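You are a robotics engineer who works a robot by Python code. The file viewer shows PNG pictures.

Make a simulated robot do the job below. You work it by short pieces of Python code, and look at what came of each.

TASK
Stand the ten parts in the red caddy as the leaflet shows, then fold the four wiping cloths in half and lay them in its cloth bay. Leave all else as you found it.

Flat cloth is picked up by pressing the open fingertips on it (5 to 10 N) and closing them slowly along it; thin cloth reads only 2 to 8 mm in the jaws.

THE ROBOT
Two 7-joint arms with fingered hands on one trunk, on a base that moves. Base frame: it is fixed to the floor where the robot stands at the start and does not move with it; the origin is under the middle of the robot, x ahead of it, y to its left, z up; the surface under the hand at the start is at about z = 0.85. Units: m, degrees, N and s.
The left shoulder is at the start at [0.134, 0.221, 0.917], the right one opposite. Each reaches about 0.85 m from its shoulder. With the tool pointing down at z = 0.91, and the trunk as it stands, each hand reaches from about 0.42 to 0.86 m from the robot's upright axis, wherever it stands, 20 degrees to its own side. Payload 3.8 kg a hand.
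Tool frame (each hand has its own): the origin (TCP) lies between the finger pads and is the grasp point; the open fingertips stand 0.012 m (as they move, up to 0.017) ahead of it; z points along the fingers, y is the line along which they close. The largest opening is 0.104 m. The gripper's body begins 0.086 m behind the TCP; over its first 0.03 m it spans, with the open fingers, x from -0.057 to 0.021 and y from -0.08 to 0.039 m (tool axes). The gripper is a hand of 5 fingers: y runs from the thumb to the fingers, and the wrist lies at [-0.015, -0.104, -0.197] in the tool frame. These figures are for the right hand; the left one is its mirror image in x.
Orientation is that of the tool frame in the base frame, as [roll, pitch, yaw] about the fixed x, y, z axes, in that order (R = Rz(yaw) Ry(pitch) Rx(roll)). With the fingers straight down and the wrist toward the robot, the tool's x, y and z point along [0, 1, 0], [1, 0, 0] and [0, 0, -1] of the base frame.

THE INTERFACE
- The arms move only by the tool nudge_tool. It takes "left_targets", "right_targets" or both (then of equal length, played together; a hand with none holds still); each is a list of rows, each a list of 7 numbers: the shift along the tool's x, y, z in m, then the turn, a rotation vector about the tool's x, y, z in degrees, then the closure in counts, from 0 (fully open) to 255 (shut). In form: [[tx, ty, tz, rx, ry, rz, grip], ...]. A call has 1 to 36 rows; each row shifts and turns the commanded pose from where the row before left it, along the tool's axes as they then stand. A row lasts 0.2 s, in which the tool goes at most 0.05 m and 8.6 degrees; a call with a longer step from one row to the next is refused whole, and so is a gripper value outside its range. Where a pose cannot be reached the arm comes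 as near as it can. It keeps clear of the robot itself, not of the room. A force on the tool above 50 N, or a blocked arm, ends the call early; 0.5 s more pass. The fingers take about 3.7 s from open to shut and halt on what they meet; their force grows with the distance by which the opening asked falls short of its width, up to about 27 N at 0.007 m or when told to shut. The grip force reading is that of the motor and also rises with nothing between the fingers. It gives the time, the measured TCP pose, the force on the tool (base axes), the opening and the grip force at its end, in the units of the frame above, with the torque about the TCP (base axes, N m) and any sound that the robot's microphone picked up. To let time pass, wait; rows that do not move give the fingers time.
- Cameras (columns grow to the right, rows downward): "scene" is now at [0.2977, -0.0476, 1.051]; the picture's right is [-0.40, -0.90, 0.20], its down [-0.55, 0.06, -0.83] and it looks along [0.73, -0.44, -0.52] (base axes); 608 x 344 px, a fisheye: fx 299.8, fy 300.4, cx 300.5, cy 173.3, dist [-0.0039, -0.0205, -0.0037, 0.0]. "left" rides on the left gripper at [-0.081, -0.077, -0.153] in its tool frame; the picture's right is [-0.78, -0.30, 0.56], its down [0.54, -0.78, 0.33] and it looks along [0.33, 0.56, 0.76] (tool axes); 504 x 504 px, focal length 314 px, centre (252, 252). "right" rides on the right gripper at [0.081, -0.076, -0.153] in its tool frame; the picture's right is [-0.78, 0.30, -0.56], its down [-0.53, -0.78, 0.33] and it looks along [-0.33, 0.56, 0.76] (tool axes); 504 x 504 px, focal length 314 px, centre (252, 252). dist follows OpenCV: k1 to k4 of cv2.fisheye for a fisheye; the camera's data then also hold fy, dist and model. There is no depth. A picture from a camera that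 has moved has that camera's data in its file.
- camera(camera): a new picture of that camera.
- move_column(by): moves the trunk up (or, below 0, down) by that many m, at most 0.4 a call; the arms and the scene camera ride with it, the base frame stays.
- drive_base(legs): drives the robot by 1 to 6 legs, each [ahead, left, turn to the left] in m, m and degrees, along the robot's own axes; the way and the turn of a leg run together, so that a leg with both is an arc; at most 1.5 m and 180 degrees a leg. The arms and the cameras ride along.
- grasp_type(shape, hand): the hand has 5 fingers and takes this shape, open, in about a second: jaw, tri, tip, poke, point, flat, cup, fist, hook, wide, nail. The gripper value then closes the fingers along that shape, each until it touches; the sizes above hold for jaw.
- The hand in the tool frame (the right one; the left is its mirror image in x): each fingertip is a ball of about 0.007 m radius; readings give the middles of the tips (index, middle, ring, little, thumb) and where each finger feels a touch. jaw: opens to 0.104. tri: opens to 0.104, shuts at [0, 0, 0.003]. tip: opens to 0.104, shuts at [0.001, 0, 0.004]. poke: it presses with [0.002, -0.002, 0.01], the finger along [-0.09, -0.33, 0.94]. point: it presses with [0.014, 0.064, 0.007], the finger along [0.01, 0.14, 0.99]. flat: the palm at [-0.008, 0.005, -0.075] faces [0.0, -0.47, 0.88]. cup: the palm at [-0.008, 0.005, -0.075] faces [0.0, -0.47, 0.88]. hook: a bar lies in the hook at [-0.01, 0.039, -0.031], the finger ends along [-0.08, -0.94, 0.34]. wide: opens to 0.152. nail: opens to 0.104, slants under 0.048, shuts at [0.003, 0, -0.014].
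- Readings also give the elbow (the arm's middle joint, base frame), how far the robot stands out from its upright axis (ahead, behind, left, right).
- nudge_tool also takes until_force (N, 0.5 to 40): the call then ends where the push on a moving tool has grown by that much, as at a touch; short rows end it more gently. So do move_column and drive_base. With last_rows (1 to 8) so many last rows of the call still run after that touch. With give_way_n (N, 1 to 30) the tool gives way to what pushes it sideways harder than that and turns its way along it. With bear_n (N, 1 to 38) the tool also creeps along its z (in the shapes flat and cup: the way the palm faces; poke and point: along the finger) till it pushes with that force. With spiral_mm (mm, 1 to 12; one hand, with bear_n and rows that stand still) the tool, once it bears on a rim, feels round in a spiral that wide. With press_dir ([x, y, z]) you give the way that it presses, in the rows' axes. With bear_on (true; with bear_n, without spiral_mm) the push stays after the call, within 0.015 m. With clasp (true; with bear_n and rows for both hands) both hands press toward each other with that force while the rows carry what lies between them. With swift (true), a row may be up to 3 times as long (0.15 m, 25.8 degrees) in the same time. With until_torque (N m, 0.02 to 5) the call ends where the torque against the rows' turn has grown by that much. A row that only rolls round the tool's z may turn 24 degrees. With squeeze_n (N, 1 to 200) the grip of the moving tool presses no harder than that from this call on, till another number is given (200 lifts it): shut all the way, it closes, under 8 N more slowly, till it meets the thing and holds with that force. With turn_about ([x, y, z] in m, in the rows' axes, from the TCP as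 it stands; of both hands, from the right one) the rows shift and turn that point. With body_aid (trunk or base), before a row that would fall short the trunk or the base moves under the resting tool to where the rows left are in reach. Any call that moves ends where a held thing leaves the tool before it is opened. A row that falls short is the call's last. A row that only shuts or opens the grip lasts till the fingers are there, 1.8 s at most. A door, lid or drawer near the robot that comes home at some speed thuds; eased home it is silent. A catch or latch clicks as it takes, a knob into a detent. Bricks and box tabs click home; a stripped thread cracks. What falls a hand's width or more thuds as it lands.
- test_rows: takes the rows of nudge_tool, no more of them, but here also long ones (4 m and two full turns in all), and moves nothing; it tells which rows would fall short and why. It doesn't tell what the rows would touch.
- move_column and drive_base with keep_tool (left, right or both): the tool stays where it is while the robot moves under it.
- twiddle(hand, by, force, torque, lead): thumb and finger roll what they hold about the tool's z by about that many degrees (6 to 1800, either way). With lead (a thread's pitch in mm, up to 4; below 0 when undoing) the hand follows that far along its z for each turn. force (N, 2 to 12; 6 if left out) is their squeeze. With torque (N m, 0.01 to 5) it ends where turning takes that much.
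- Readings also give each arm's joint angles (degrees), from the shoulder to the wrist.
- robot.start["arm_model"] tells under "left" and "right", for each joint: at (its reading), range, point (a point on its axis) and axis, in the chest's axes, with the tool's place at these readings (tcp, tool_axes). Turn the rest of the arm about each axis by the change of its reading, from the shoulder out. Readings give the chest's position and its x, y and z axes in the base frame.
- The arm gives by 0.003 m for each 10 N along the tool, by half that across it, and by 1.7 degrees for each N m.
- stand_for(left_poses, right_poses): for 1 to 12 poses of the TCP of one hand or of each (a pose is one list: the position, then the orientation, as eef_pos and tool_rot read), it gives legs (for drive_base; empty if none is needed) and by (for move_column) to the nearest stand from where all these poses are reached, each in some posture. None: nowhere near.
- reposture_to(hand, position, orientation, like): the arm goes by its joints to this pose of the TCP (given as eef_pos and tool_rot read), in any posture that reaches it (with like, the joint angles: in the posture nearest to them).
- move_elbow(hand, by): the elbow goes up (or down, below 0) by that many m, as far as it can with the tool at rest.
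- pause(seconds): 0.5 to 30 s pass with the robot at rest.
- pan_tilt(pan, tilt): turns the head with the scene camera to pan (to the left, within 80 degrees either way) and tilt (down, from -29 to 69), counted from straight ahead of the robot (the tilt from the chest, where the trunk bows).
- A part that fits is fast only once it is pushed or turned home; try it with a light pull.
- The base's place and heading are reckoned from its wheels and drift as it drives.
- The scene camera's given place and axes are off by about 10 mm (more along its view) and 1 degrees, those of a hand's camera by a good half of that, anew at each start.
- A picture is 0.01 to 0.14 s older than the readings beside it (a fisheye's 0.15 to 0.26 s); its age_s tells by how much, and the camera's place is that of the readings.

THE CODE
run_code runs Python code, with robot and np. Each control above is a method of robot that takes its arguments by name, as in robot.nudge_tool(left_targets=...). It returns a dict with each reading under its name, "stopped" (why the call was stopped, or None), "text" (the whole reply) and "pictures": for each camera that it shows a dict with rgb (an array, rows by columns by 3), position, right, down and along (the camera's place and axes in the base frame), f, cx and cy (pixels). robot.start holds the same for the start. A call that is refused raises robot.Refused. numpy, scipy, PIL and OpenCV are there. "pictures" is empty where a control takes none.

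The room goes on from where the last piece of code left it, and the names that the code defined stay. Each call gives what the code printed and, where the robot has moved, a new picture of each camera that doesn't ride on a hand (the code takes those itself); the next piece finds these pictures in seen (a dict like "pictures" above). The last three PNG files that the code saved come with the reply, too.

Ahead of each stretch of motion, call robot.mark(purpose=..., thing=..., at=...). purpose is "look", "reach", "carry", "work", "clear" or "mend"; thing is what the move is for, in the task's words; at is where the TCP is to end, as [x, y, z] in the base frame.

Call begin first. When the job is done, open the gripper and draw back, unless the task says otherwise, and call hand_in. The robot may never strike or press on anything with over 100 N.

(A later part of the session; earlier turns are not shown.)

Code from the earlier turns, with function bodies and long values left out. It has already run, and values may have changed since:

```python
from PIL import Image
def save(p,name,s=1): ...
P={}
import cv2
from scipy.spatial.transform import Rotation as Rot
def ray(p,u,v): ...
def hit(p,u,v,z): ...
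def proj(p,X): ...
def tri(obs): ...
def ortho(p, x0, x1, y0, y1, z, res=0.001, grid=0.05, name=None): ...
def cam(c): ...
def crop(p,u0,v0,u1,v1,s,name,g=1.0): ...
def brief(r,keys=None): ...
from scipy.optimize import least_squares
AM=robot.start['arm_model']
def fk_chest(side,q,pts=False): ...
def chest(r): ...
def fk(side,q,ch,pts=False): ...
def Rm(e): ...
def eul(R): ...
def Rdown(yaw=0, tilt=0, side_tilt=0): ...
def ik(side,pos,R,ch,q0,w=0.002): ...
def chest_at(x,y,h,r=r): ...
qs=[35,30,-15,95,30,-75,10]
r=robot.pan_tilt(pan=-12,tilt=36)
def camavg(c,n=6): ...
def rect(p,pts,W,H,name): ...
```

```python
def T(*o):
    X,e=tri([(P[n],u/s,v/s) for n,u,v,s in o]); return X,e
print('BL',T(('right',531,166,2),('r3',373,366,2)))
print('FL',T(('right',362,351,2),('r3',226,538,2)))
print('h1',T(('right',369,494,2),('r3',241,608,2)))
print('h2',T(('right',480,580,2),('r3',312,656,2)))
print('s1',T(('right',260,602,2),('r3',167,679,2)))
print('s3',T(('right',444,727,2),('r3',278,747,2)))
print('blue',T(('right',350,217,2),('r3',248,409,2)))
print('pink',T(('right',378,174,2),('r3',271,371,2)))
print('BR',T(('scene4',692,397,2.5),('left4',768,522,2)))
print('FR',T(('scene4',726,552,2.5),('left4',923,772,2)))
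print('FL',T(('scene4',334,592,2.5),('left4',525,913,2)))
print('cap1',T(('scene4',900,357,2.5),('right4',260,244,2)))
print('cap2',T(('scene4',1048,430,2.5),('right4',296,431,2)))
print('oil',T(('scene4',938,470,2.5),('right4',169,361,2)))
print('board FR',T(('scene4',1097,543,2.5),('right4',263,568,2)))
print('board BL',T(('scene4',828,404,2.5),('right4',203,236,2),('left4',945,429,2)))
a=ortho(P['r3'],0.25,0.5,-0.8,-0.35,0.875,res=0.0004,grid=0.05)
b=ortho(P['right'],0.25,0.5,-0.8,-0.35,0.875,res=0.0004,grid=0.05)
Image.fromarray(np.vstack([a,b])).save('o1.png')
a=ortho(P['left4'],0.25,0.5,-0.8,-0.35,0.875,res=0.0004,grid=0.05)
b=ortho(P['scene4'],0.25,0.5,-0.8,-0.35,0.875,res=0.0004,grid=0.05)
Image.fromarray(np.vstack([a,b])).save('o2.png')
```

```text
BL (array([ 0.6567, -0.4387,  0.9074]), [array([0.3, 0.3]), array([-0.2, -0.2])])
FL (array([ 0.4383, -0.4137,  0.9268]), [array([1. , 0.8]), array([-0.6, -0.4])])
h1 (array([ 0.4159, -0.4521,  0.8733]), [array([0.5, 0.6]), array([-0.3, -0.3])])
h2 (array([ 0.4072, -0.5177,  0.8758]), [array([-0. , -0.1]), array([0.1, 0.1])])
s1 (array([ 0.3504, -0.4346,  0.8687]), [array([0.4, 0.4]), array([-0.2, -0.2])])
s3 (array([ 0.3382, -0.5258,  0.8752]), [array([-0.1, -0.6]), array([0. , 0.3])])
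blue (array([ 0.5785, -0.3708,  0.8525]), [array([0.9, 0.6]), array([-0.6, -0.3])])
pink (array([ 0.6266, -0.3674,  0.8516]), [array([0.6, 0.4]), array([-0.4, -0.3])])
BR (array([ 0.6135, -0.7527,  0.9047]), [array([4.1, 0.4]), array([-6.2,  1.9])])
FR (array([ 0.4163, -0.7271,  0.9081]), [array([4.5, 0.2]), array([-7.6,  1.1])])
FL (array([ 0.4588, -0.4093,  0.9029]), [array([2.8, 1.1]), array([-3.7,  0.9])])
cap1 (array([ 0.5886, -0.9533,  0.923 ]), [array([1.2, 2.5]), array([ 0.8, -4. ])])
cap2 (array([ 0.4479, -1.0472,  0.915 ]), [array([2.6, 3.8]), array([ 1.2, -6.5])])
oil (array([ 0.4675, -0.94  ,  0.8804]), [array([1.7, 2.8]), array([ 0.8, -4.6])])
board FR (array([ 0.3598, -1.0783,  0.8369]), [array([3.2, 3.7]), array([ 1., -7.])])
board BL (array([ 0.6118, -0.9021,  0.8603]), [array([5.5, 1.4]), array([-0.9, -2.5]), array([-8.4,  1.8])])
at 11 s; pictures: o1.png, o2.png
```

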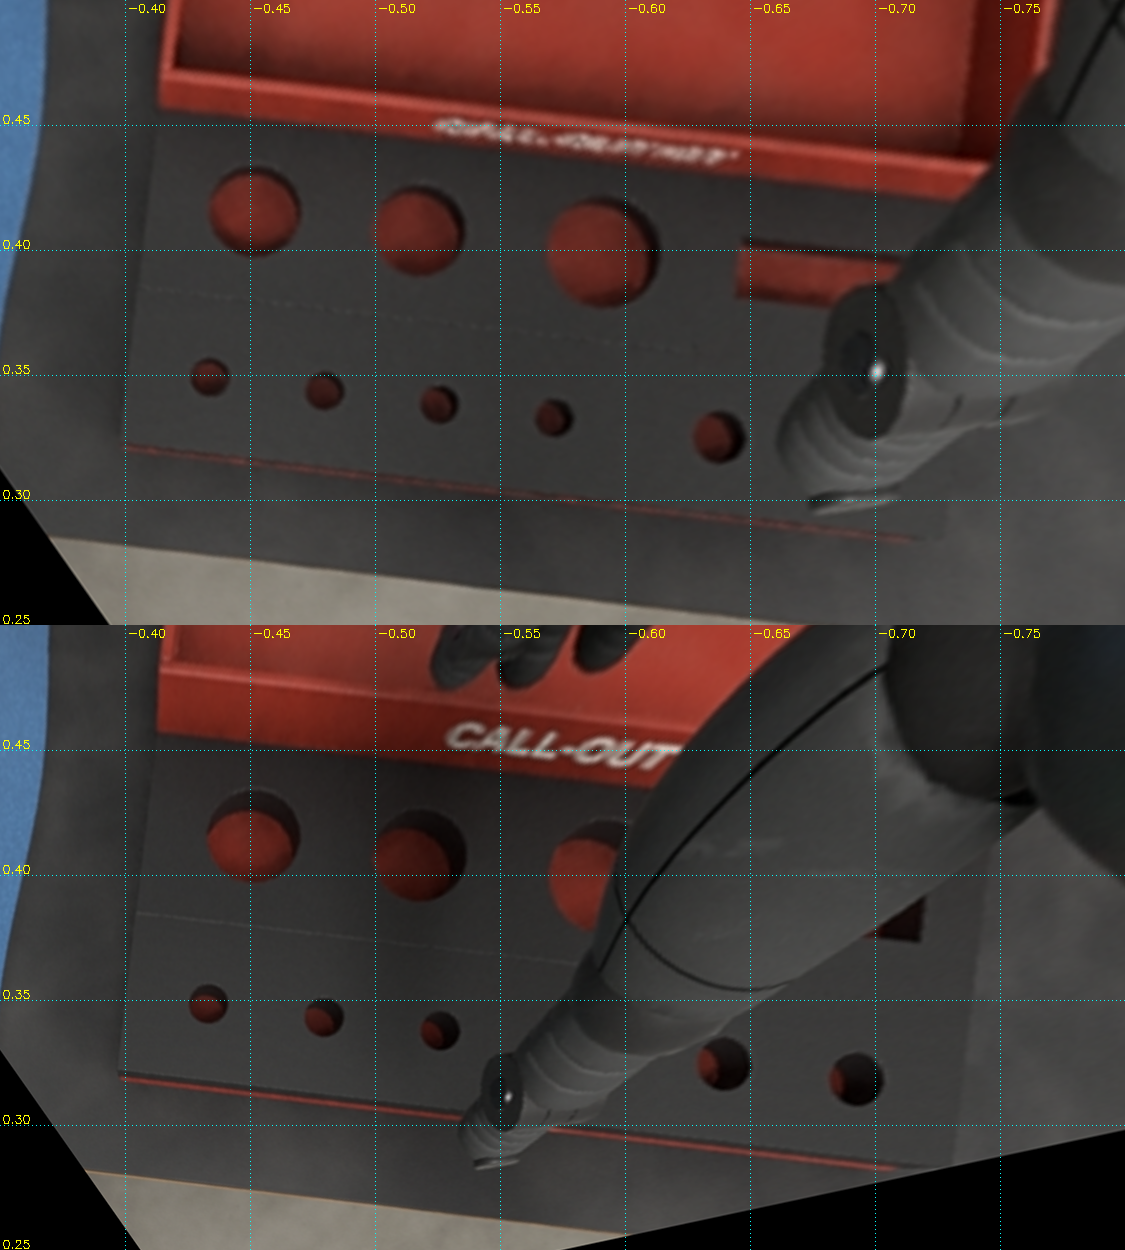

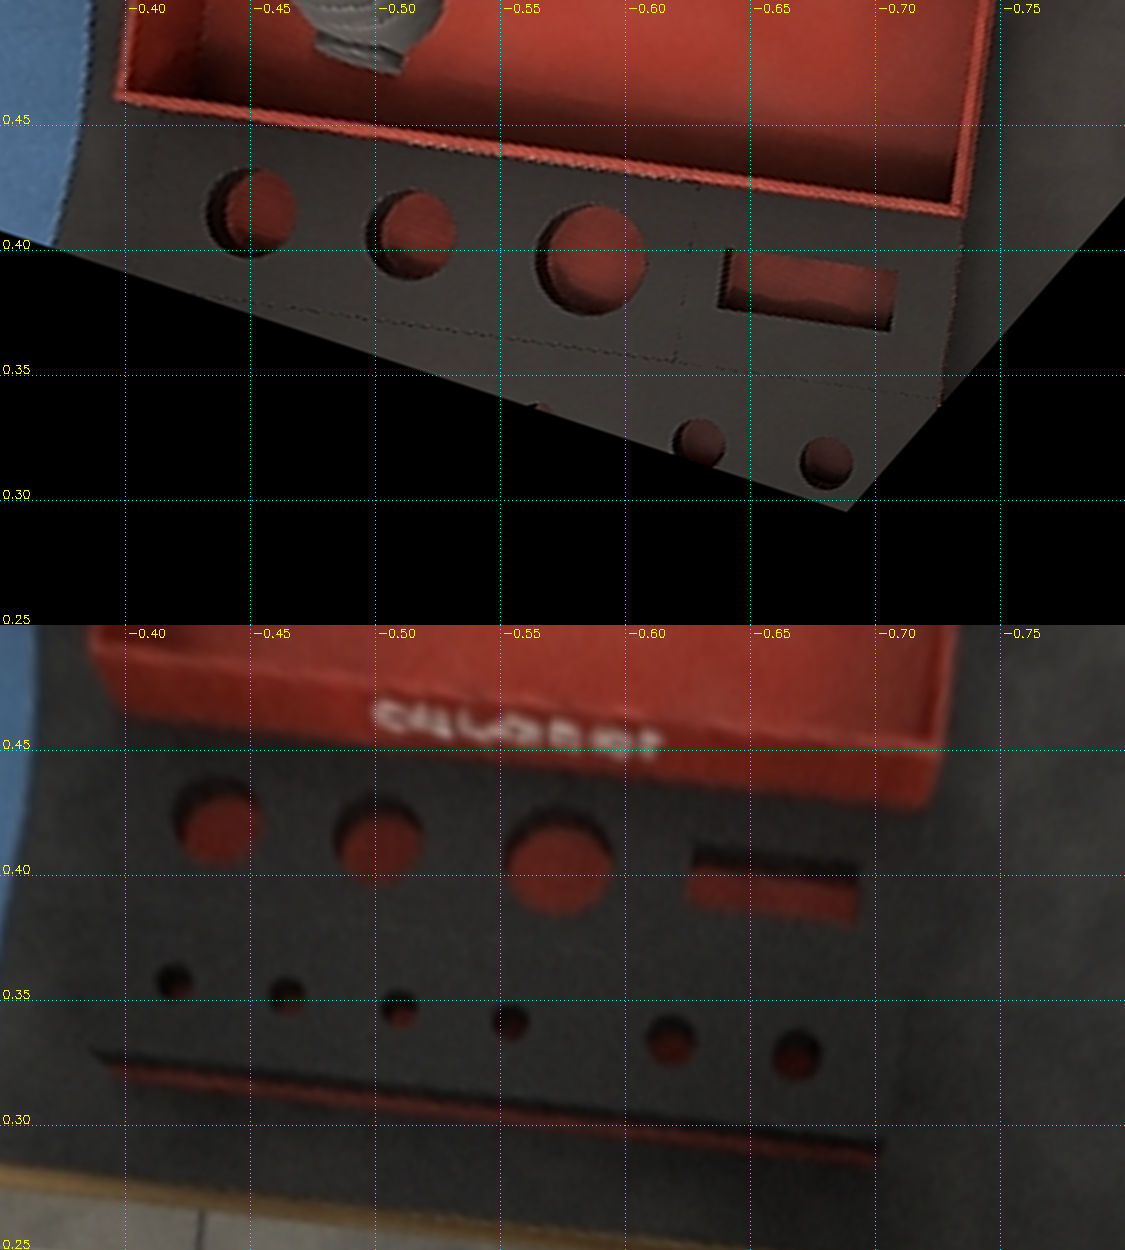

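```python
p=P['right4']
def c3(u,v): return (u/6-0.42,100+v/6-0.42)
def vert(p,base_uv,top_uv,zb):
    b=hit(p,*base_uv,zb); d=ray(p,*top_uv); o=np.array(p['position'])
    t=((b[:2]-o[:2])@d[:2])/(d[:2]@d[:2]); return b,o+t*d
print('table corner',hit(p,217/2,772/2,0.85),hit(p,501/2,256/2,0.85))
for n,b,t,zb in [('bot1',(722,290),(786,126),0.858),('bot2',(808,805),(897,683),0.858),('oil',(495,548),(511,484),0.858),('ff1',(521,347),(547,241),0.858),('ff2',(992,742),(1040,668),0.858),
   ('p1',(222,562),(237,463),0.874),('p2',(404,692),(434,604),0.874),('p3',(576,813),(616,738),0.874),('p4',(741,928),(790,866),0.874),('air',(822,625),(868,543),0.858)]:
    print(n,*vert(p,c3(*b),c3(*t),zb))
for uv in [(941,371),(1002,408),(934,575),(868,543)]: print(hit(p,*c3(*uv),0.91))

from scipy.spatial.transform import Slerp
from scipy.interpolate import CubicSpline, PchipInterpolator
last=[r]
def upd(x):
    last[0]=x; return x
def pose(side):
    x=last[0]; return np.array(x[side+'_eef_pos']),Rm(x[side+'_tool_rot'])
def rows_from(p0,R0,poses,grips):
    rows=[]
    for (p1,R1),g in zip(poses,grips):
        rows.append([float(v) for v in np.r_[R0.T@(p1-p0),np.degrees(Rot.from_matrix(R0.T@R1).as_rotvec())]]+[float(np.clip(g,0,255))])
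        p0,R0=p1,R1
    return rows
def smooth_path(p0,R0,wps,vmax=0.04,wmax=7.0,n=None,corner=0.03,ease=True):
    # polyline through wps [(pos,R)], corners rounded, eased timing
    Ps=[np.array(p0)]+[np.array(w[0],float) for w in wps]; Rs=[R0]+[w[1] for w in wps]
    L=[0]
    for i in range(1,len(Ps)):
        L.append(L[-1]+max(np.linalg.norm(Ps[i]-Ps[i-1])/vmax,np.degrees(Rot.from_matrix(Rs[i-1].T@Rs[i]).magnitude())/wmax,1e-3))
    L=np.array(L); sl=Slerp(L,Rot.from_matrix(Rs)); Ps=np.array(Ps)
    if n is None: n=int(np.ceil(L[-1]*(1.3 if ease else 1)))+(1 if ease else 0)
    t=np.arange(1,n+1)/n
    if ease:
        a=0.22; s=np.where(t<a,t*t/(2*a),np.where(t>1-a,1-a-(1-t)**2/(2*a),t-a/2))/(1-a)
    else: s=t
    s=np.clip(s*L[-1],0,L[-1]); out=[]
    for x in s:
        h=min(corner/vmax,x,L[-1]-x); xs=np.clip(x+np.linspace(-h,h,9),0,L[-1])
        out.append((np.array([np.interp(xs,L,Ps[:,k]).mean() for k in range(3)]),sl(xs).mean().as_matrix()))
    return out
G={'left':0,'right':0}
def w2g(w): return float(np.clip(255*(1-w/0.104),0,255))
def plan(side,wps,grip=None,n=None,gstart=0,gend=1,**k):
    p0,R0=pose(side); ps=smooth_path(p0,R0,wps,n=n,**k); N=len(ps)
    g1=G[side] if grip is None else grip
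    gs=[G[side]+(g1-G[side])*np.clip(((i+1)/N-gstart)/(gend-gstart),0,1) for i in range(N)]
    return rows_from(p0,R0,ps,gs)
def show(x,sides=('right',)):
    print('t',x['clock'],'stopped:',x['stopped'])
    std=set(robot.start.keys())
    for s in sides:
        print(s,x[s+'_eef_pos'],x[s+'_tool_rot'],'F',x[s+'_ft_force'],'T',x[s+'_torque'],'w',x[s+'_gripper_width'],'gf',x[s+'_gripper_force'],'q',x[s+'_joint angles'])
    for k,v in x.items():
        if k not in std: print(' ',k,':',v)
    extra=[l for l in x['text'].split('\n') if l.split(':')[0] not in x]
    if extra: print(' text:',extra)
def nudge(left=None,right=None,quiet=False,**k):
    a={}
    if left is not None: a['left_targets']=left
    if right is not None: a['right_targets']=right
    x=upd(robot.nudge_tool(**a,**k))
    if left is not None: G['left']=left[-1][6]
    if right is not None: G['right']=right[-1][6]
    if not quiet: show(x,[s for s,v in (('left',left),('right',right)) if v is not None])
    return x
upd(robot.pan_tilt(pan=-12,tilt=36)) if False else None
print(last[0]['right_eef_pos'],last[0]['left_eef_pos'])
ch=chest(last[0])
for yaw in (-40,-60,-75,-90):
    print(yaw,ik('left',np.array([0.42,-0.2,1.06]),Rdown(yaw),ch,[60,40,-30,80,-60,80,-60]))
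rr=plan('right',[((0.55,-0.98,1.04),Rdown(-6))],n=14); ll=plan('left',[((0.42,-0.2,1.06),Rdown(-65))],n=14)
print(robot.test_rows(left_targets=ll,right_targets=rr)['text'])
```

```text
table corner [ 0.1901 -1.1104  0.85  ] [ 0.8608 -1.1886  0.85  ]
bot1 [ 0.5712 -0.9574  0.858 ] [ 0.5711 -0.9568  0.9357]
bot2 [ 0.4246 -1.0478  0.858 ] [ 0.4246 -1.0479  0.941 ]
oil [ 0.4527 -0.9452  0.858 ] [ 0.4525 -0.9444  0.8923]
ff1 [ 0.5155 -0.9223  0.858 ] [ 0.5153 -0.9215  0.908 ]
ff2 [ 0.4725 -1.0875  0.858 ] [ 0.4732 -1.0843  0.9061]
p1 [ 0.4048 -0.8997  0.874 ] [ 0.4054 -0.901   0.9219]
p2 [ 0.3944 -0.9482  0.874 ] [ 0.3947 -0.9496  0.9237]
p3 [ 0.3844 -0.9966  0.874 ] [ 0.3844 -0.9973  0.9233]
p4 [ 0.3745 -1.0455  0.874 ] [ 0.3745 -1.0459  0.922 ]
air [ 0.4808 -1.0283  0.858 ] [ 0.4808 -1.0273  0.9078]
[ 0.546  -1.0227  0.91  ]
[ 0.546  -1.0426  0.91  ]
[ 0.4808 -1.0465  0.91  ]
[ 0.4793 -1.0272  0.91  ]
[0.2262, -1.1016, 1.2237] [0.485, -0.6801, 1.2665]
-40 (array([  25.2112,  111.0219,  -25.2394,  120.2178,  -90.0239,   40.4451, -172.    ]), np.float64(0.02960228772586379), np.float64(19.80958056300115))
-60 (array([ -14.2924,  142.3797,  -23.0855,   91.7155, -164.    ,  -55.2009, -100.4401]), np.float64(1.0105780579917746e-05), np.float64(0.00853814189036162))
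-75 (array([ -21.2034,  142.9943,  -20.1545,   84.0073, -164.    ,  -66.9   , -111.4608]), np.float64(1.2595094299552593e-05), np.float64(0.009466249311653916))
-90 (array([ -28.4069,  145.0684,  -17.9053,   76.4917, -164.    ,  -77.8574, -122.7006]), np.float64(1.557701465950806e-05), np.float64(0.010486010185737828))
left hand would fall short: row 8, 9, 10, 11, 12, 13 (row 8: joint 7 at its end (1 is at the shoulder); short by 0.009 m and 1.0 degrees; another posture of the arm reaches the last pose; with body_aid the robot looks for a place from which the rows are in reach)
left fingertips at the last pose, as now bent (base frame): [[0.439, -0.255, 1.057], [0.455, -0.249, 1.056], [0.471, -0.242, 1.06], [0.483, -0.233, 1.079], [0.395, -0.146, 1.058]]
right fingertips at the last pose, as now bent (base frame): [[0.608, -0.98, 1.038], [0.608, -0.997, 1.037], [0.606, -1.014, 1.041], [0.602, -1.028, 1.06], [0.491, -0.973, 1.039]]
at 11 s; pictures: scene
```

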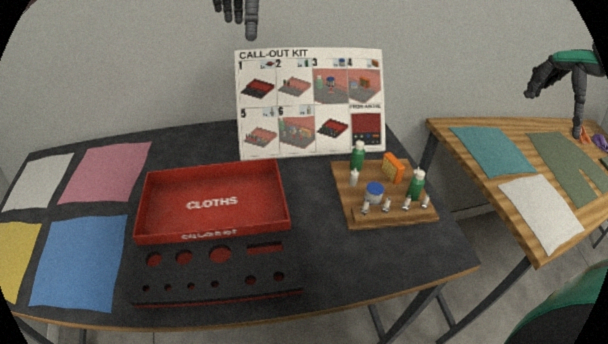

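```python
def campose(side,pos,R):
    ref=P[side+'4']; p0=np.array(r4[side+'_eef_pos']); R0=Rm(r4[side+'_tool_rot'])
    q=dict(ref); q['position']=pos+R@R0.T@(ref['position']-p0)
    for k in ('right','down','along'): q[k]=R@R0.T@ref[k]
    return q
r4=last[0]
holes0=[(0.415,-0.452,0.873),(0.349,-0.433,0.873),(0.333,-0.57,0.873),(0.388,-0.68,0.873),(0.318,-0.69,0.873)]
for pos in [(0.40,-0.2,1.04),(0.36,-0.2,1.04)]:
  for yaw in (-45,-60,-75):
    q=ik('left',np.array(pos),Rdown(yaw),ch,[25,35,-8,105,-31,80,-15])
    print(pos,yaw,q[0].round(),round(q[1],3),proj(campose('left',np.array(pos),Rdown(yaw)),holes0).round().tolist())
```

```text
(0.4, -0.2, 1.04) -45 [ -0. 134. -26. 104.  -2.  39. 101.] 0.0 [[397.0, 124.0], [461.0, 135.0], [510.0, 20.0], [471.0, -41.0], [551.0, -75.0]]
(0.4, -0.2, 1.04) -60 [  1. 121. -18.  97. -20.  53. 102.] 0.0 [[341.0, 137.0], [398.0, 134.0], [410.0, 40.0], [366.0, 2.0], [420.0, -31.0]]
(0.4, -0.2, 1.04) -75 [ -8. 114.  -5.  89. -26.  66.  94.] 0.0 [[295.0, 157.0], [344.0, 145.0], [334.0, 69.0], [289.0, 47.0], [328.0, 15.0]]
(0.36, -0.2, 1.04) -45 [  7. 138. -35. 112.   3.  38.  95.] 0.0 [[363.0, 127.0], [417.0, 137.0], [464.0, 30.0], [434.0, -28.0], [504.0, -59.0]]
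(0.36, -0.2, 1.04) -60 [  9. 127. -30. 105. -13.  50.  95.] 0.0 [[312.0, 145.0], [362.0, 144.0], [376.0, 54.0], [339.0, 16.0], [388.0, -14.0]]
(0.36, -0.2, 1.04) -75 [ -1.  72.  24.  99. -72.  94. 119.] 0.0 [[270.0, 170.0], [314.0, 159.0], [308.0, 85.0], [269.0, 61.0], [305.0, 32.0]]
at 11 s; pictures: none, as the robot has not moved
```

```python
def ik(side,pos,R,ch,q0,margin=3):
    rg=np.array(AM[side]['range'])+[margin,-margin]; q0=np.clip(np.array(q0,float),rg[:,0]+.5,rg[:,1]-.5); q=q0
    for w in (0.1,0.02,0.002):
        qq=q0 if w>0.01 else q.copy()
        def f(q):
            p,Rq=fk(side,q,ch)
            return np.r_[(p-pos)*100,Rot.from_matrix(Rq@R.T).as_rotvec()*20,(q-qq)*w]
        q=least_squares(f,q,bounds=(rg[:,0],rg[:,1])).x
    p,Rq=fk(side,q,ch)
    return q,np.linalg.norm(p-pos),np.degrees(np.linalg.norm(Rot.from_matrix(Rq@R.T).as_rotvec()))
qr=[25,35,-8,105,31,-80,15]
pr,Rr,ptr=fk_chest('right',qr,True); print(pr,ptr[3])
for s in [(1,1,1,1,-1,-1,-1),(1,1,-1,1,-1,-1,-1),(1,1,1,1,-1,-1,1),(1,1,1,1,1,1,1)]:
    a=fk_chest('left',np.array(qr)*s,True); print(s,a[0],a[2][3],a[1][:,1],Rr[:,1])
```

```text
[ 0.5758 -0.2979 -0.2369] [ 0.1683 -0.3852 -0.2063]
(1, 1, 1, 1, -1, -1, -1) [0.4228 0.1116 0.0342] [ 0.1684  0.3853 -0.2064] [-0.7649 -0.5486 -0.3375] [0.9941 0.0093 0.1077]
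(1, 1, -1, 1, -1, -1, -1) [0.4256 0.1985 0.1027] [ 0.1664  0.3921 -0.2021] [-0.5741 -0.7234 -0.3835] [0.9941 0.0093 0.1077]
(1, 1, 1, 1, -1, -1, 1) [0.4232 0.1046 0.0156] [ 0.1684  0.3853 -0.2064] [-0.9279 -0.3728 -0.0007] [0.9941 0.0093 0.1077]
(1, 1, 1, 1, 1, 1, 1) [ 0.5758  0.2979 -0.2369] [ 0.1684  0.3853 -0.2064] [ 0.9941 -0.0096  0.1079] [0.9941 0.0093 0.1077]
at 11 s; pictures: none, as the robot has not moved
```

```python
qn=[25,35,-8,105,31,-80,15]
pos=np.array([0.36,-0.2,1.06])
q=ik('left',pos,Rdown(-70),ch,qn); print(q, fk('left',q[0],ch,True)[2][3])
robot.mark(purpose='clear',thing='left hand out of the way of the red caddy',at=pos.tolist())
try:
    x=upd(robot.reposture_to(hand='left',position=pos.tolist(),orientation=eul(Rdown(-70)).tolist(),like=q[0].tolist()))
    show(x,['left','right'])
    P['left5']=camavg('left'); save(P['left5'],'left.png',2)
except robot.Refused as e: print('refused',e)
```

```text
(array([  18.4083,   53.6599,   25.386 ,  100.2489,   90.3656, -112.    ,  -51.5768]), np.float64(5.848961402328549e-08), np.float64(2.1193089694222896e-05)) [ 0.0775 -0.1297  1.0592]
t 16.1 stopped: None
left [0.3602, -0.2003, 1.0594] [-179.8, 0.1, 20.1] F [0.2, 0.1, 0.0] T [-0.01, 0.02, -0.01] w 0.1036 gf 0.1 q [5.0, 67.6, 25.6, 100.3, 102.9, -98.2, -53.2]
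right [0.2261, -1.1014, 1.2239] [179.9, 0.1, 83.7] F [0.0, 0.1, 0.1] T [-0.01, 0.01, -0.01] w 0.1036 gf 0.1 q [-10.5, 76.2, 65.0, 109.4, 85.6, -104.3, 7.2]
at 16 s; pictures: scene, left.png
```

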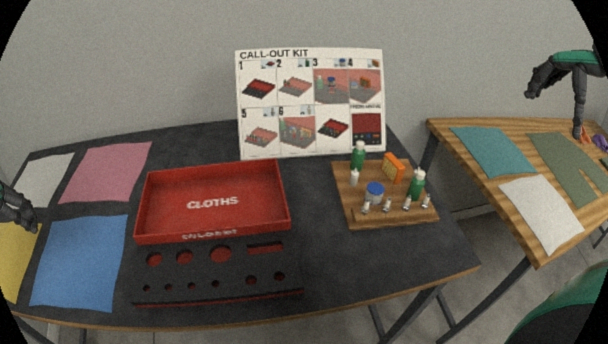

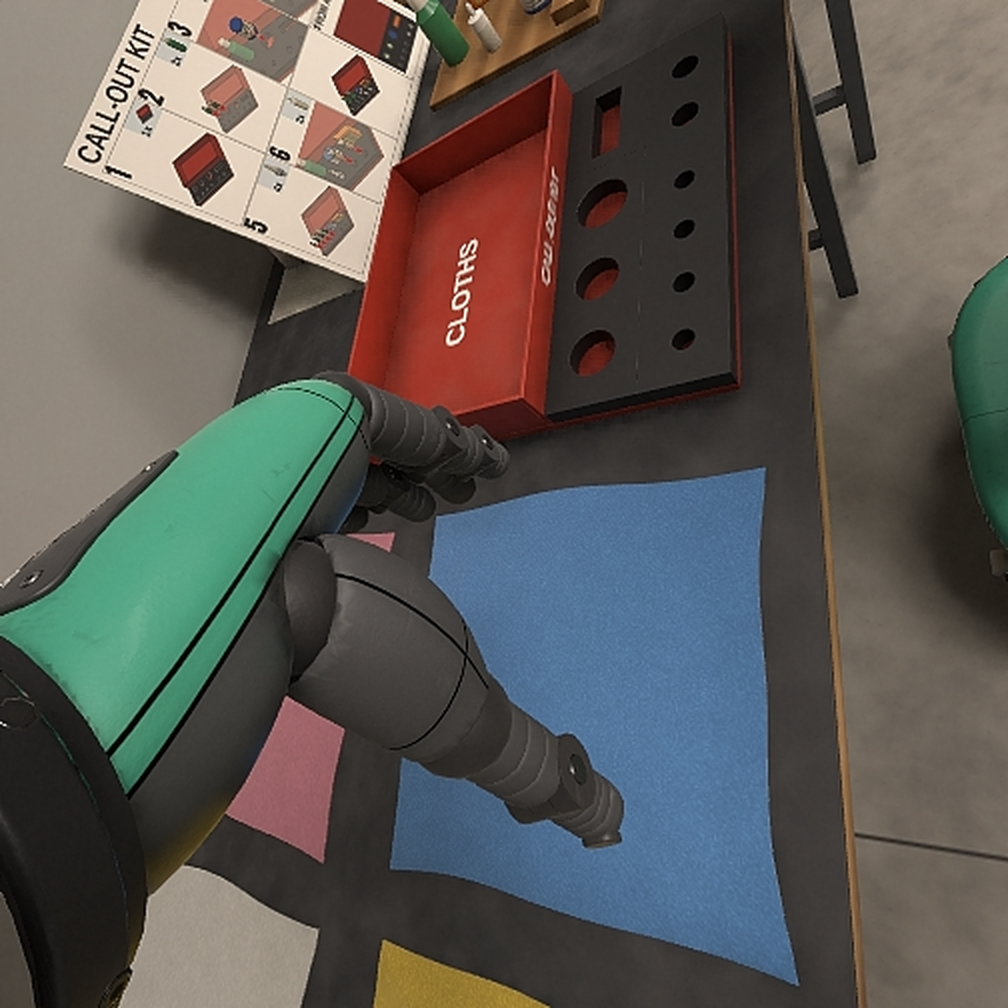

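```python
robot.mark(purpose='reach',thing='green bottle (first)',at=[0.571,-0.957,0.93])
x=upd(robot.grasp_type(shape='tri',hand='right')); print(x['right_fingertips'],x['right_gripper_width'])
x=nudge(right=plan('right',[((0.52,-0.97,1.07),Rdown(-6)),((0.565,-0.957,1.0),Rdown(-6))],grip=w2g(0.055)))
print(x['right_fingertips'])
def snap(name,c='right',n=4,s=2,fn=None):
    p=camavg(c,n); x=last[0]
    if c!='scene': p['tcp']=np.array(x[c+'_eef_pos']); p['R']=Rm(x[c+'_tool_rot']); p['tips']=np.array(x[c+'_fingertips'])
    p['cam']=c; P[name]=p
    if s: save(p,fn or (c+'.png'),s)
    return p
snap('r5');
```

```text
[[0.0083, 0.0586, 0.0033], [-0.0092, 0.0585, 0.0046], [-0.025, -0.0075, -0.0495], [-0.0356, -0.0091, -0.0542], [0.0001, -0.0587, 0.0021]] 0.1022
t 20.7 stopped: None
right [0.5651, -0.9566, 0.9998] [-179.8, 0.0, 83.9] F [-0.1, -0.1, 0.1] T [0.02, 0.0, 0.01] w 0.0546 gf 0.1 q [-62.3, 138.7, 47.4, 70.3, 98.5, -38.2, 29.3]
  right joints allow a turn about the tool's z of : [40.0, -40.0]
[[0.0078, 0.0356, 0.0039], [-0.0093, 0.0342, 0.0037], [-0.025, -0.0074, -0.0551], [-0.0355, -0.0073, -0.062], [0.0005, -0.0355, 0.0025]]
at 21 s; pictures: scene, right.png
```

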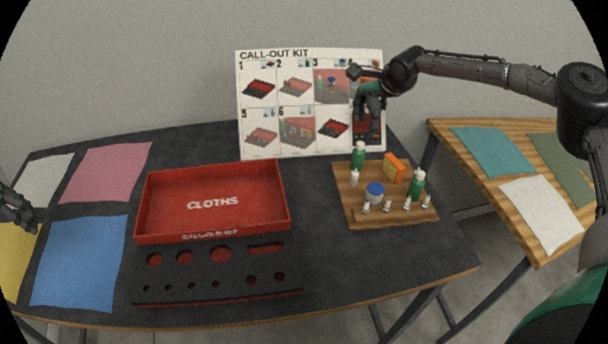

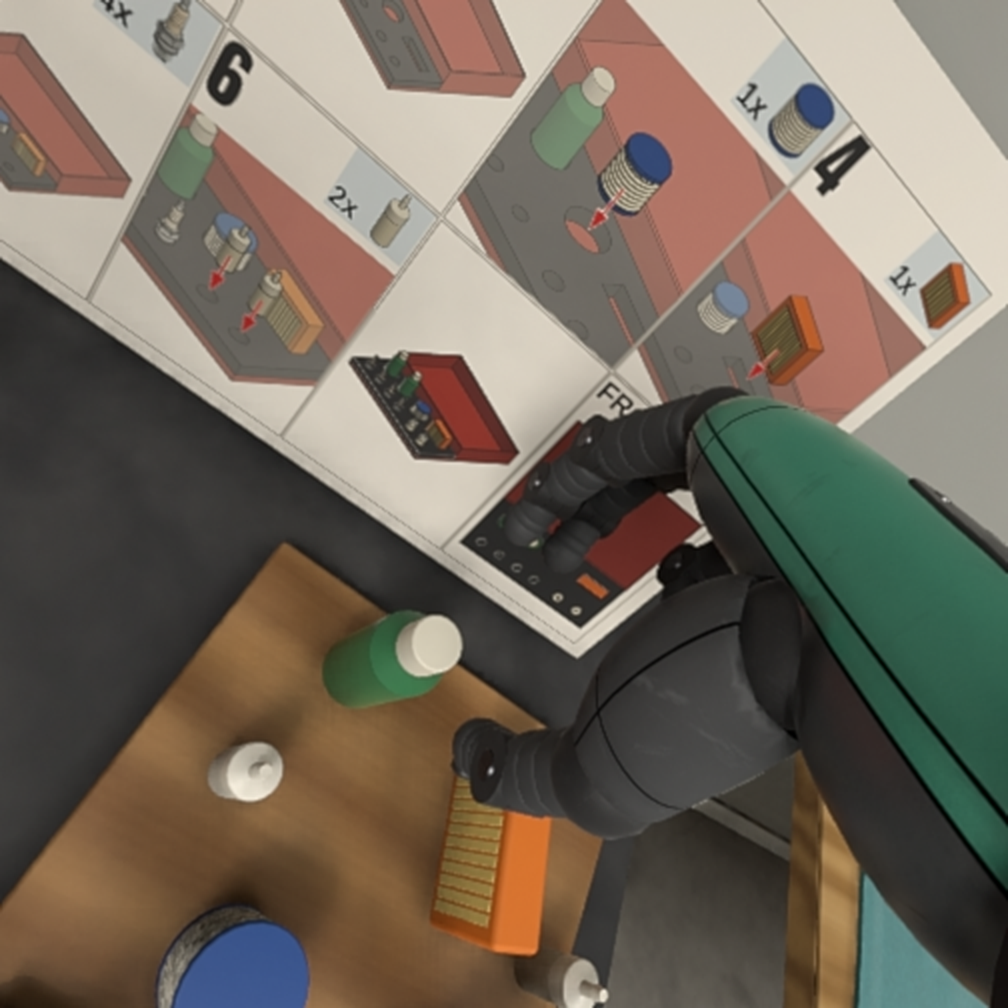

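```python
x=last[0]; ch=chest(x); print(x['right_elbow'],ch[0])
def jac(side,q,ch):
    p0,R0=fk(side,q,ch); J=np.zeros((6,7))
    for i in range(7):
        d=np.zeros(7); d[i]=0.01; p1,R1=fk(side,q+d,ch)
        J[:,i]=np.r_[(p1-p0),Rot.from_matrix(R1@R0.T).as_rotvec()]/0.01
    return J
def selfmotion(side,q,ch,sgn,n=60,step=6):
    q=np.array(q,float); p0,R0=fk(side,q,ch); prev=None; out=[]
    for i in range(n):
        J=jac(side,q,ch); v=np.linalg.svd(J)[2][-1]
        if prev is None:
            dz=fk(side,q+v,ch,True)[2][3][2]-fk(side,q,ch,True)[2][3][2]; v=v*np.sign(dz)*sgn
        elif v@prev<0: v=-v
        prev=v; q=q+v*step
        for k in range(2):
            p,R=fk(side,q,ch); q=q+np.linalg.pinv(jac(side,q,ch))@np.r_[p0-p,Rot.from_matrix(R0@R.T).as_rotvec()]
        out.append((q.copy(),fk(side,q,ch,True)[2][3]))
    return out
for q,e in selfmotion('right',x['right_joint angles'],ch,-1)[::3]: print(q.round(),e.round(3))
```

```text
[0.145, -1.0031, 1.285] [-0.075  -0.5802  1.2146]
[-64. 137.  51.  70.  95. -40.  30.] [ 0.143 -1.007  1.278]
[-71. 134.  64.  70.  87. -45.  30.] [ 0.14  -1.017  1.253]
[-79. 132.  78.  70.  80. -50.  29.] [ 0.137 -1.022  1.229]
[-88. 132.  91.  70.  73. -55.  28.] [ 0.136 -1.024  1.204]
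[-96. 133. 105.  70.  66. -60.  25.] [ 0.136 -1.021  1.18 ]
[-104.  135.  118.   70.   59.  -65.   23.] [ 0.138 -1.015  1.155]
[-111.  138.  131.   70.   52.  -69.   19.] [ 0.14  -1.004  1.129]
[-117.  143.  144.   70.   44.  -74.   15.] [ 0.145 -0.987  1.105]
[-121.  149.  156.   70.   35.  -78.   10.] [ 0.151 -0.965  1.083]
[-124.  157.  167.   70.   26.  -81.    4.] [ 0.159 -0.937  1.066]
[-125.  164.  178.   70.   16.  -84.   -3.] [ 0.168 -0.905  1.055]
[-125.  172.  188.   70.    5.  -85.  -10.] [ 0.178 -0.872  1.052]
[-123.  180.  198.   70.   -5.  -85.  -17.] [ 0.188 -0.839  1.057]
[-120.  187.  209.   70.  -15.  -84.  -24.] [ 0.198 -0.808  1.069]
[-116.  193.  219.   70.  -25.  -82.  -30.] [ 0.206 -0.782  1.087]
[-110.  199.  231.   70.  -34.  -78.  -36.] [ 0.214 -0.76   1.111]
[-103.  203.  243.   70.  -43.  -74.  -41.] [ 0.219 -0.744  1.139]
[-96. 205. 255.  70. -52. -70. -46.] [ 0.223 -0.734  1.168]
[-89. 206. 268.  70. -60. -64. -50.] [ 0.225 -0.73   1.199]
[-81. 206. 280.  70. -68. -59. -53.] [ 0.225 -0.731  1.229]
at 21 s; pictures: none, as the robot has not moved
```

```python
q0=np.array(x['right_joint angles'])
for tgt in [(0.565,-0.957,1.0),(0.50,-0.97,1.06),(0.425,-1.048,1.02)]:
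    q1,e,_=ik('right',np.array(tgt),Rdown(-6),ch,[45,30,-10,80,30,-75,10]); print(tgt,q1.round(),e)
    for s in np.linspace(0,1,7):
        p,R,pts=fk('right',q0+(q1-q0)*s,ch,True); print('  ',p.round(3),R[:,2].round(2),pts[3].round(2))
```

```text
(0.565, -0.957, 1.0) [ 57.  25. -16.  70.  28. -80.   5.] 4.9259219470010315e-08
   [ 0.564 -0.957  1.001] [-0.  0. -1.] [ 0.14 -1.    1.29]
   [ 0.483 -1.192  1.1  ] [ 0.05 -0.2  -0.98] [ 0.05 -1.06  1.3 ]
   [ 0.356 -1.328  1.096] [ 0.   -0.22 -0.98] [-0.03 -1.09  1.26]
   [ 0.289 -1.352  1.005] [-0.05 -0.09 -0.99] [-0.06 -1.1   1.18]
   [ 0.331 -1.277  0.912] [-0.07  0.06 -1.  ] [-0.03 -1.07  1.09]
   [ 0.449 -1.135  0.9  ] [-0.08  0.11 -0.99] [ 0.06 -1.02  1.05]
   [ 0.565 -0.957  1.   ] [-0. -0. -1.] [ 0.16 -0.95  1.07]
(0.5, -0.97, 1.06) [ 52.  33. -11.  88.  34. -93.   9.] 4.720873692851224e-09
   [ 0.564 -0.957  1.001] [-0.  0. -1.] [ 0.14 -1.    1.29]
   [ 0.486 -1.158  1.089] [ 0.01 -0.18 -0.98] [ 0.05 -1.06  1.31]
   [ 0.375 -1.272  1.095] [-0.04 -0.19 -0.98] [-0.03 -1.09  1.27]
   [ 0.312 -1.293  1.036] [-0.09 -0.09 -0.99] [-0.06 -1.1   1.2 ]
   [ 0.334 -1.234  0.975] [-0.11  0.03 -0.99] [-0.04 -1.08  1.11]
   [ 0.417 -1.118  0.974] [-0.09  0.07 -0.99] [ 0.03 -1.04  1.06]
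   [ 0.5  -0.97  1.06] [-0. -0. -1.] [ 0.13 -0.98  1.07]
(0.425, -1.048, 1.02) [ 32.  42.   5.  98.  43. -90.   2.] 4.303603053425438e-08
   [ 0.564 -0.957  1.001] [-0.  0. -1.] [ 0.14 -1.    1.29]
   [ 0.496 -1.121  1.073] [-0.   -0.16 -0.99] [ 0.07 -1.05  1.3 ]
   [ 0.404 -1.223  1.09 ] [-0.05 -0.2  -0.98] [-0.01 -1.09  1.28]
   [ 0.336 -1.257  1.058] [-0.09 -0.15 -0.98] [-0.06 -1.1   1.22]
   [ 0.323 -1.229  1.01 ] [-0.1  -0.07 -0.99] [-0.06 -1.09  1.14]
   [ 0.361 -1.155  0.988] [-0.07 -0.01 -1.  ] [-0.03 -1.06  1.07]
   [ 0.425 -1.048  1.02 ] [-0. -0. -1.] [ 0.05 -1.01  1.04]
at 21 s; pictures: none, as the robot has not moved
```

```python
pos=np.array([0.415,-1.048,1.04]); q1,e,_=ik('right',pos,Rdown(-6),ch,[30,42,5,98,43,-90,2]); print(q1.round())
robot.mark(purpose='reach',thing='green bottle (first)',at=[0.425,-1.048,0.935])
try:
    x=upd(robot.reposture_to(hand='right',position=pos.tolist(),orientation=eul(Rdown(-6)).tolist(),like=q1.tolist()))
    show(x); print(x['right_elbow']); snap('r6')
except robot.Refused as e: print('refused',e)
```

```text
[ 33.  44.   6. 100.  44. -93.   3.]
t 24.2 stopped: None
right [0.4147, -1.0482, 1.0399] [-179.8, 0.1, 83.7] F [-0.2, -0.1, 0.0] T [0.01, -0.02, 0.0] w 0.0549 gf 0.1 q [32.8, 49.8, 1.7, 100.3, 49.1, -89.5, 6.9]
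[0.0328, -1.039, 1.0591]
at 24 s; pictures: scene, right.png
```

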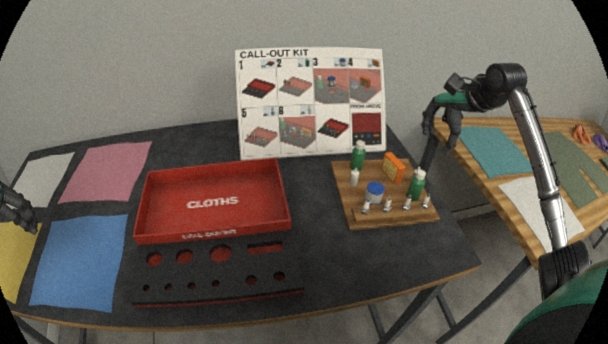

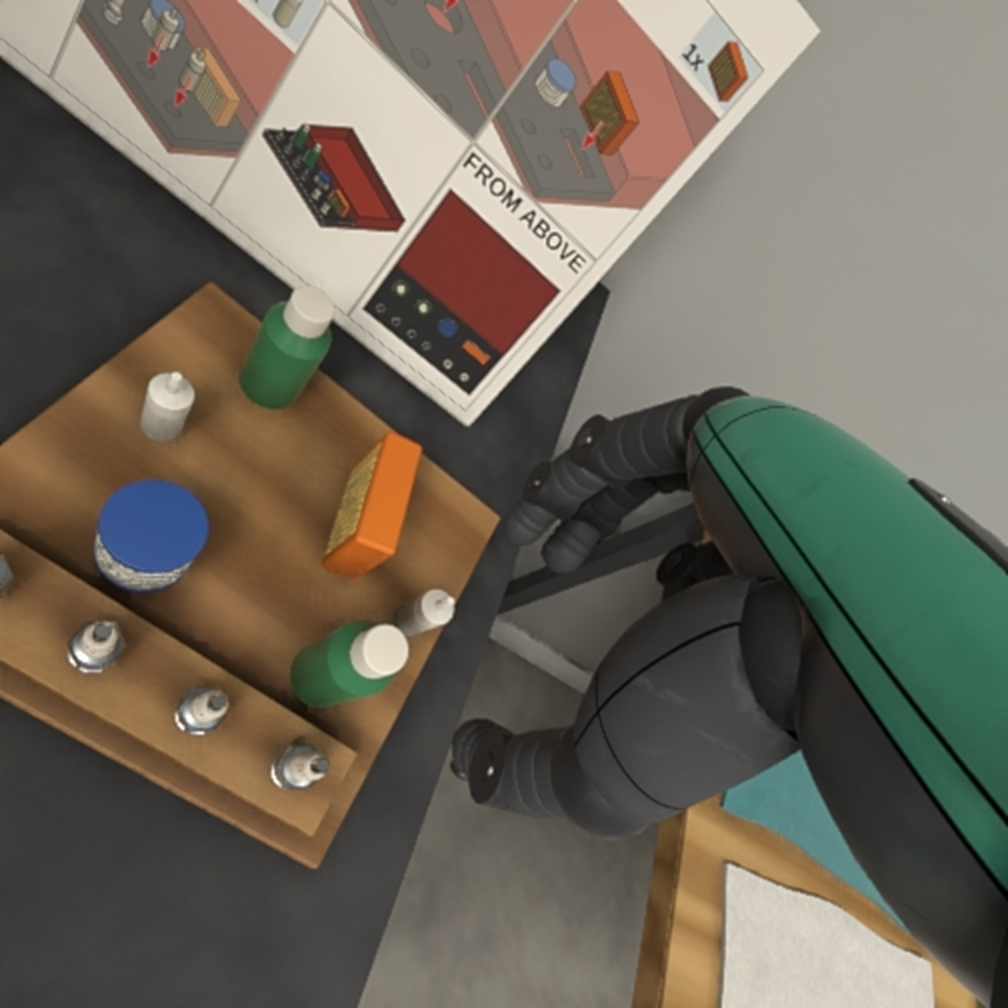

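```python
for n,c in [('right4','right'),('left4','left')]:
    P[n]['tcp']=np.array(r4[c+'_eef_pos']); P[n]['R']=Rm(r4[c+'_tool_rot']); P[n]['cam']=c; P[n]['tips']=np.array(r4[c+'_fingertips'])
P['left5']['cam']='left'; P['left5']['tcp']=np.array([0.3602,-0.2003,1.0594]); P['left5']['R']=Rm([-179.8,0.1,20.1]); P['scene4']['cam']='scene'
sift=cv2.SIFT_create(contrastThreshold=0.02)
def feats(p):
    if 'kp' not in p:
        g=cv2.resize(cv2.cvtColor(p['rgb'],cv2.COLOR_RGB2GRAY),None,fx=2,fy=2,interpolation=cv2.INTER_CUBIC)
        k,d=sift.detectAndCompute(g,None); p['kp']=(np.array([q.pt for q in k])-0.25+0.5)/2-0.5; p['des']=d
    return p['kp'],p['des']
def match(a,b,tol=12):
    ka,da=feats(P[a]); kb,db=feats(P[b]); out=[]
    for m,n in cv2.BFMatcher().knnMatch(da,db,k=2):
        if m.distance<0.72*n.distance:
            u,v=ka[m.queryIdx],kb[m.trainIdx]
            if np.linalg.norm(u-v)<3: continue
            X,e=tri([(P[a],*u),(P[b],*v)])
            if max(np.abs(e).max(),0)<tol and 0.8<X[2]<1.2 and X[0]<1.0: out.append((u,v,X,np.abs(e).max()))
    return out
for a,b in [('right4','r5'),('right4','r6'),('r5','r6'),('left4','r5'),('left4','left5'),('left4','r6'),('left5','r6')]:
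    m=match(a,b); print(a,b,len(m),np.median([q[3] for q in m]) if m else None)
p=P['r6']
tips=p['tcp']+p['tips']@p['R'].T
im=cv2.resize(p['rgb'],None,fx=4,fy=4,interpolation=cv2.INTER_CUBIC)
for t in tips:
    u=proj(p,t); d=(t-p['position'])@p['along']; cv2.circle(im,tuple(((u+0.5)*4-0.5).round().astype(int)),int(314.4*0.007/d*4),(255,0,0),1)
Image.fromarray((255*(im[800:1700,800:1600]/255)**0.6).astype(np.uint8)).save('c1.png')
```

```text
right4 r5 78 2.3
right4 r6 120 1.1
r5 r6 206 2.7
left4 r5 74 0.9
left4 left5 59 2.9
left4 r6 48 1.5
left5 r6 5 6.6
at 24 s; pictures: c1.png
```

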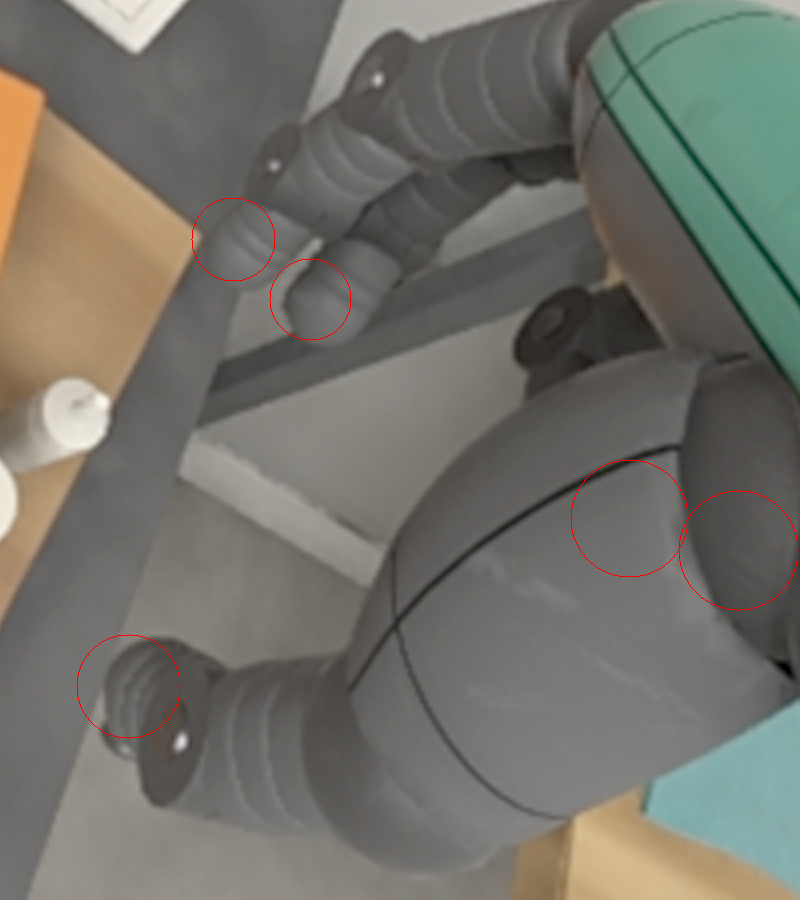

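```python
from scipy.ndimage import map_coordinates
def samp(p,uv):
    uv=np.asarray(uv); return np.stack([map_coordinates(p['rgb'][...,k].astype(float),[uv[...,1],uv[...,0]],order=1,mode='nearest') for k in range(3)],-1)
def fit_circle(p,c,rad,z,span=0.004,it=3,fixr=False,ang=None,minc=6):
    c=np.array(c[:2],float); pts=None
    for k in range(it):
        A=np.radians(np.arange(0,360,6)) if ang is None else np.radians(ang)
        rs=np.linspace(rad-span,rad+span,41); pts=[]
        for a in A:
            X=np.c_[c[0]+rs*np.cos(a),c[1]+rs*np.sin(a),np.full(len(rs),z)]
            uv=proj(p,X)
            if uv.min()<1 or uv[:,0].max()>p['rgb'].shape[1]-2 or uv[:,1].max()>p['rgb'].shape[0]-2: continue
            s=samp(p,uv); out=s[-5:].mean(0); d=np.linalg.norm(s-out,axis=1)
            # walk inward to first plateau/peak
            i=len(d)-5
            while i>0 and d[i]<minc: i-=1
            if i<=0: continue
            j=i; mpp=np.linalg.norm(uv[-1]-uv[0])/40
            lim=max(0,i-int(2.0/mpp))
            pk=d[lim:i+1].max(); h=pk/2; j=len(d)-1
            while j>0 and d[j]<h: j-=1
            if j>=len(d)-1: continue
            rr=rs[j]+(rs[1]-rs[0])*(d[j]-h)/(d[j]-d[j+1]+1e-9)
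            pts.append(c+rr*np.array([np.cos(a),np.sin(a)]))
        pts=np.array(pts)
        if len(pts)<8: return None
        f=lambda v:(np.linalg.norm(pts-v[:2],axis=1)-(rad if fixr else v[2]))*1000
        s=least_squares(f,np.r_[c,rad],loss='cauchy',f_scale=0.3,x_scale=1e-3); c=s.x[:2]
        if not fixr: rad=s.x[2]
        span=max(0.003,span*0.8)
    return c,rad,np.median(np.abs(s.fun)),len(pts)
HN=['b1','b2','oil','s1','s2','s3','s4','f1','f2']
H0={'b1':(0.415,-0.452,.0178),'b2':(0.4075,-0.517,.0178),'oil':(0.399,-0.591,.022),'s1':(0.349,-0.433,.0073),'s2':(0.3435,-0.479,.0073),'s3':(0.338,-0.525,.0073),'s4':(0.333,-0.571,.0073),'f1':(0.325,-0.638,.0103),'f2':(0.319,-0.691,.0103)}
OBS={}
def addobs(name,pic,uv,sig=0.4): OBS.setdefault(name,{})[pic]=(np.array(uv,float),sig)
man={'left5':dict(b1=(592,353),b2=(597,279),oil=(602,203),s1=(683,339),s2=(684,282),s3=(684,228),s4=(684,179),f1=(685,114),f2=(685,67)),
 'left4':dict(b1=(596,948),b2=(668,925),oil=(755,899),f2=(967,974)),
 'right':dict(b1=(369,494),b2=(480,580),s1=(260,602),s2=(356,667),s3=(444,727),f1=(627,853),f2=(701,902)),
 'r3':dict(b1=(241,608),b2=(312,656),oil=(386,706),s1=(167,679),s2=(224,714),s3=(278,747),s4=(330,779),f1=(399,822))}
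for pic,d in man.items():
    for h,uv in d.items():
        c=hit(P[pic],uv[0]/2,uv[1]/2,0.873); o=fit_circle(P[pic],c,H0[h][2],0.873)
        print(pic,h,o[0],round(o[1]*2000,1),round(o[2],2),o[3]); addobs(h,pic,proj(P[pic],[*o[0],0.873]),0.3)
for h in HN:
    c=np.array(H0[h][:2])+[0.0075,0.017]; o=fit_circle(P['scene4'],c,H0[h][2],0.875,span=0.006)
    print('scene4',h,o[0],round(o[1]*2000,1),round(o[2],2),o[3]); addobs(h,'scene4',proj(P['scene4'],[*o[0],0.875]),0.6)
crop(P['r6'],0,130,260,440,5,'c1.png',0.8)
crop(P['r5'],60,260,320,504,5,'c2.png',0.8)
```

```text
left5 b1 [ 0.4051 -0.4338] 35.7 0.25 60
left5 b2 [ 0.3966 -0.4974] 35.5 0.22 60
left5 oil [ 0.3866 -0.5685] 43.1 0.23 60
left5 s1 [ 0.3412 -0.4167] 14.9 0.13 60
left5 s2 [ 0.3351 -0.4614] 14.8 0.16 60
left5 s3 [ 0.329  -0.5058] 14.6 0.12 60
left5 s4 [ 0.3231 -0.5503] 14.6 0.13 60
left5 f1 [ 0.3143 -0.6138] 20.1 0.26 60
left5 f2 [ 0.3077 -0.6638] 20.3 0.17 60
left4 b1 [ 0.4151 -0.4492] 36.4 0.14 60
left4 b2 [ 0.4062 -0.5134] 36.4 0.12 60
left4 oil [ 0.3961 -0.5857] 44.8 0.15 60
left4 f2 [ 0.3146 -0.6801] 21.4 0.09 60
right b1 [ 0.4166 -0.4515] 37.6 0.16 60
right b2 [ 0.4089 -0.5187] 37.3 0.24 60
right s1 [ 0.3492 -0.4334] 15.8 0.05 60
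right s2 [ 0.3438 -0.48  ] 15.7 0.05 60
right s3 [ 0.3383 -0.5269] 15.7 0.04 60
right f1 [ 0.325  -0.6411] 21.7 0.19 60
right f2 [ 0.3187 -0.6948] 21.5 0.11 60
r3 b1 [ 0.4162 -0.4519] 36.9 0.16 60
r3 b2 [ 0.4084 -0.5179] 37.0 0.17 60
r3 oil [ 0.3996 -0.592 ] 45.2 0.19 60
r3 s1 [ 0.3496 -0.434 ] 15.6 0.09 60
r3 s2 [ 0.344 -0.48 ] 15.4 0.08 60
r3 s3 [ 0.3386 -0.5261] 15.3 0.08 60
r3 s4 [ 0.3331 -0.5722] 15.2 0.1 60
r3 f1 [ 0.3255 -0.6385] 21.0 0.07 60
scene4 b1 [ 0.4224 -0.4367] 36.3 0.23 60
scene4 b2 [ 0.4144 -0.501 ] 36.3 0.18 60
scene4 oil [ 0.406  -0.5731] 44.4 0.19 60
scene4 s1 [ 0.3573 -0.4196] 14.7 0.11 60
scene4 s2 [ 0.3517 -0.4646] 15.0 0.11 60
scene4 s3 [ 0.3467 -0.5095] 14.8 0.08 60
scene4 s4 [ 0.3414 -0.5541] 14.8 0.13 60
scene4 f1 [ 0.334  -0.6182] 20.5 0.16 60
scene4 f2 [ 0.328  -0.6686] 20.7 0.21 60
at 24 s; pictures: c1.png, c2.png
```

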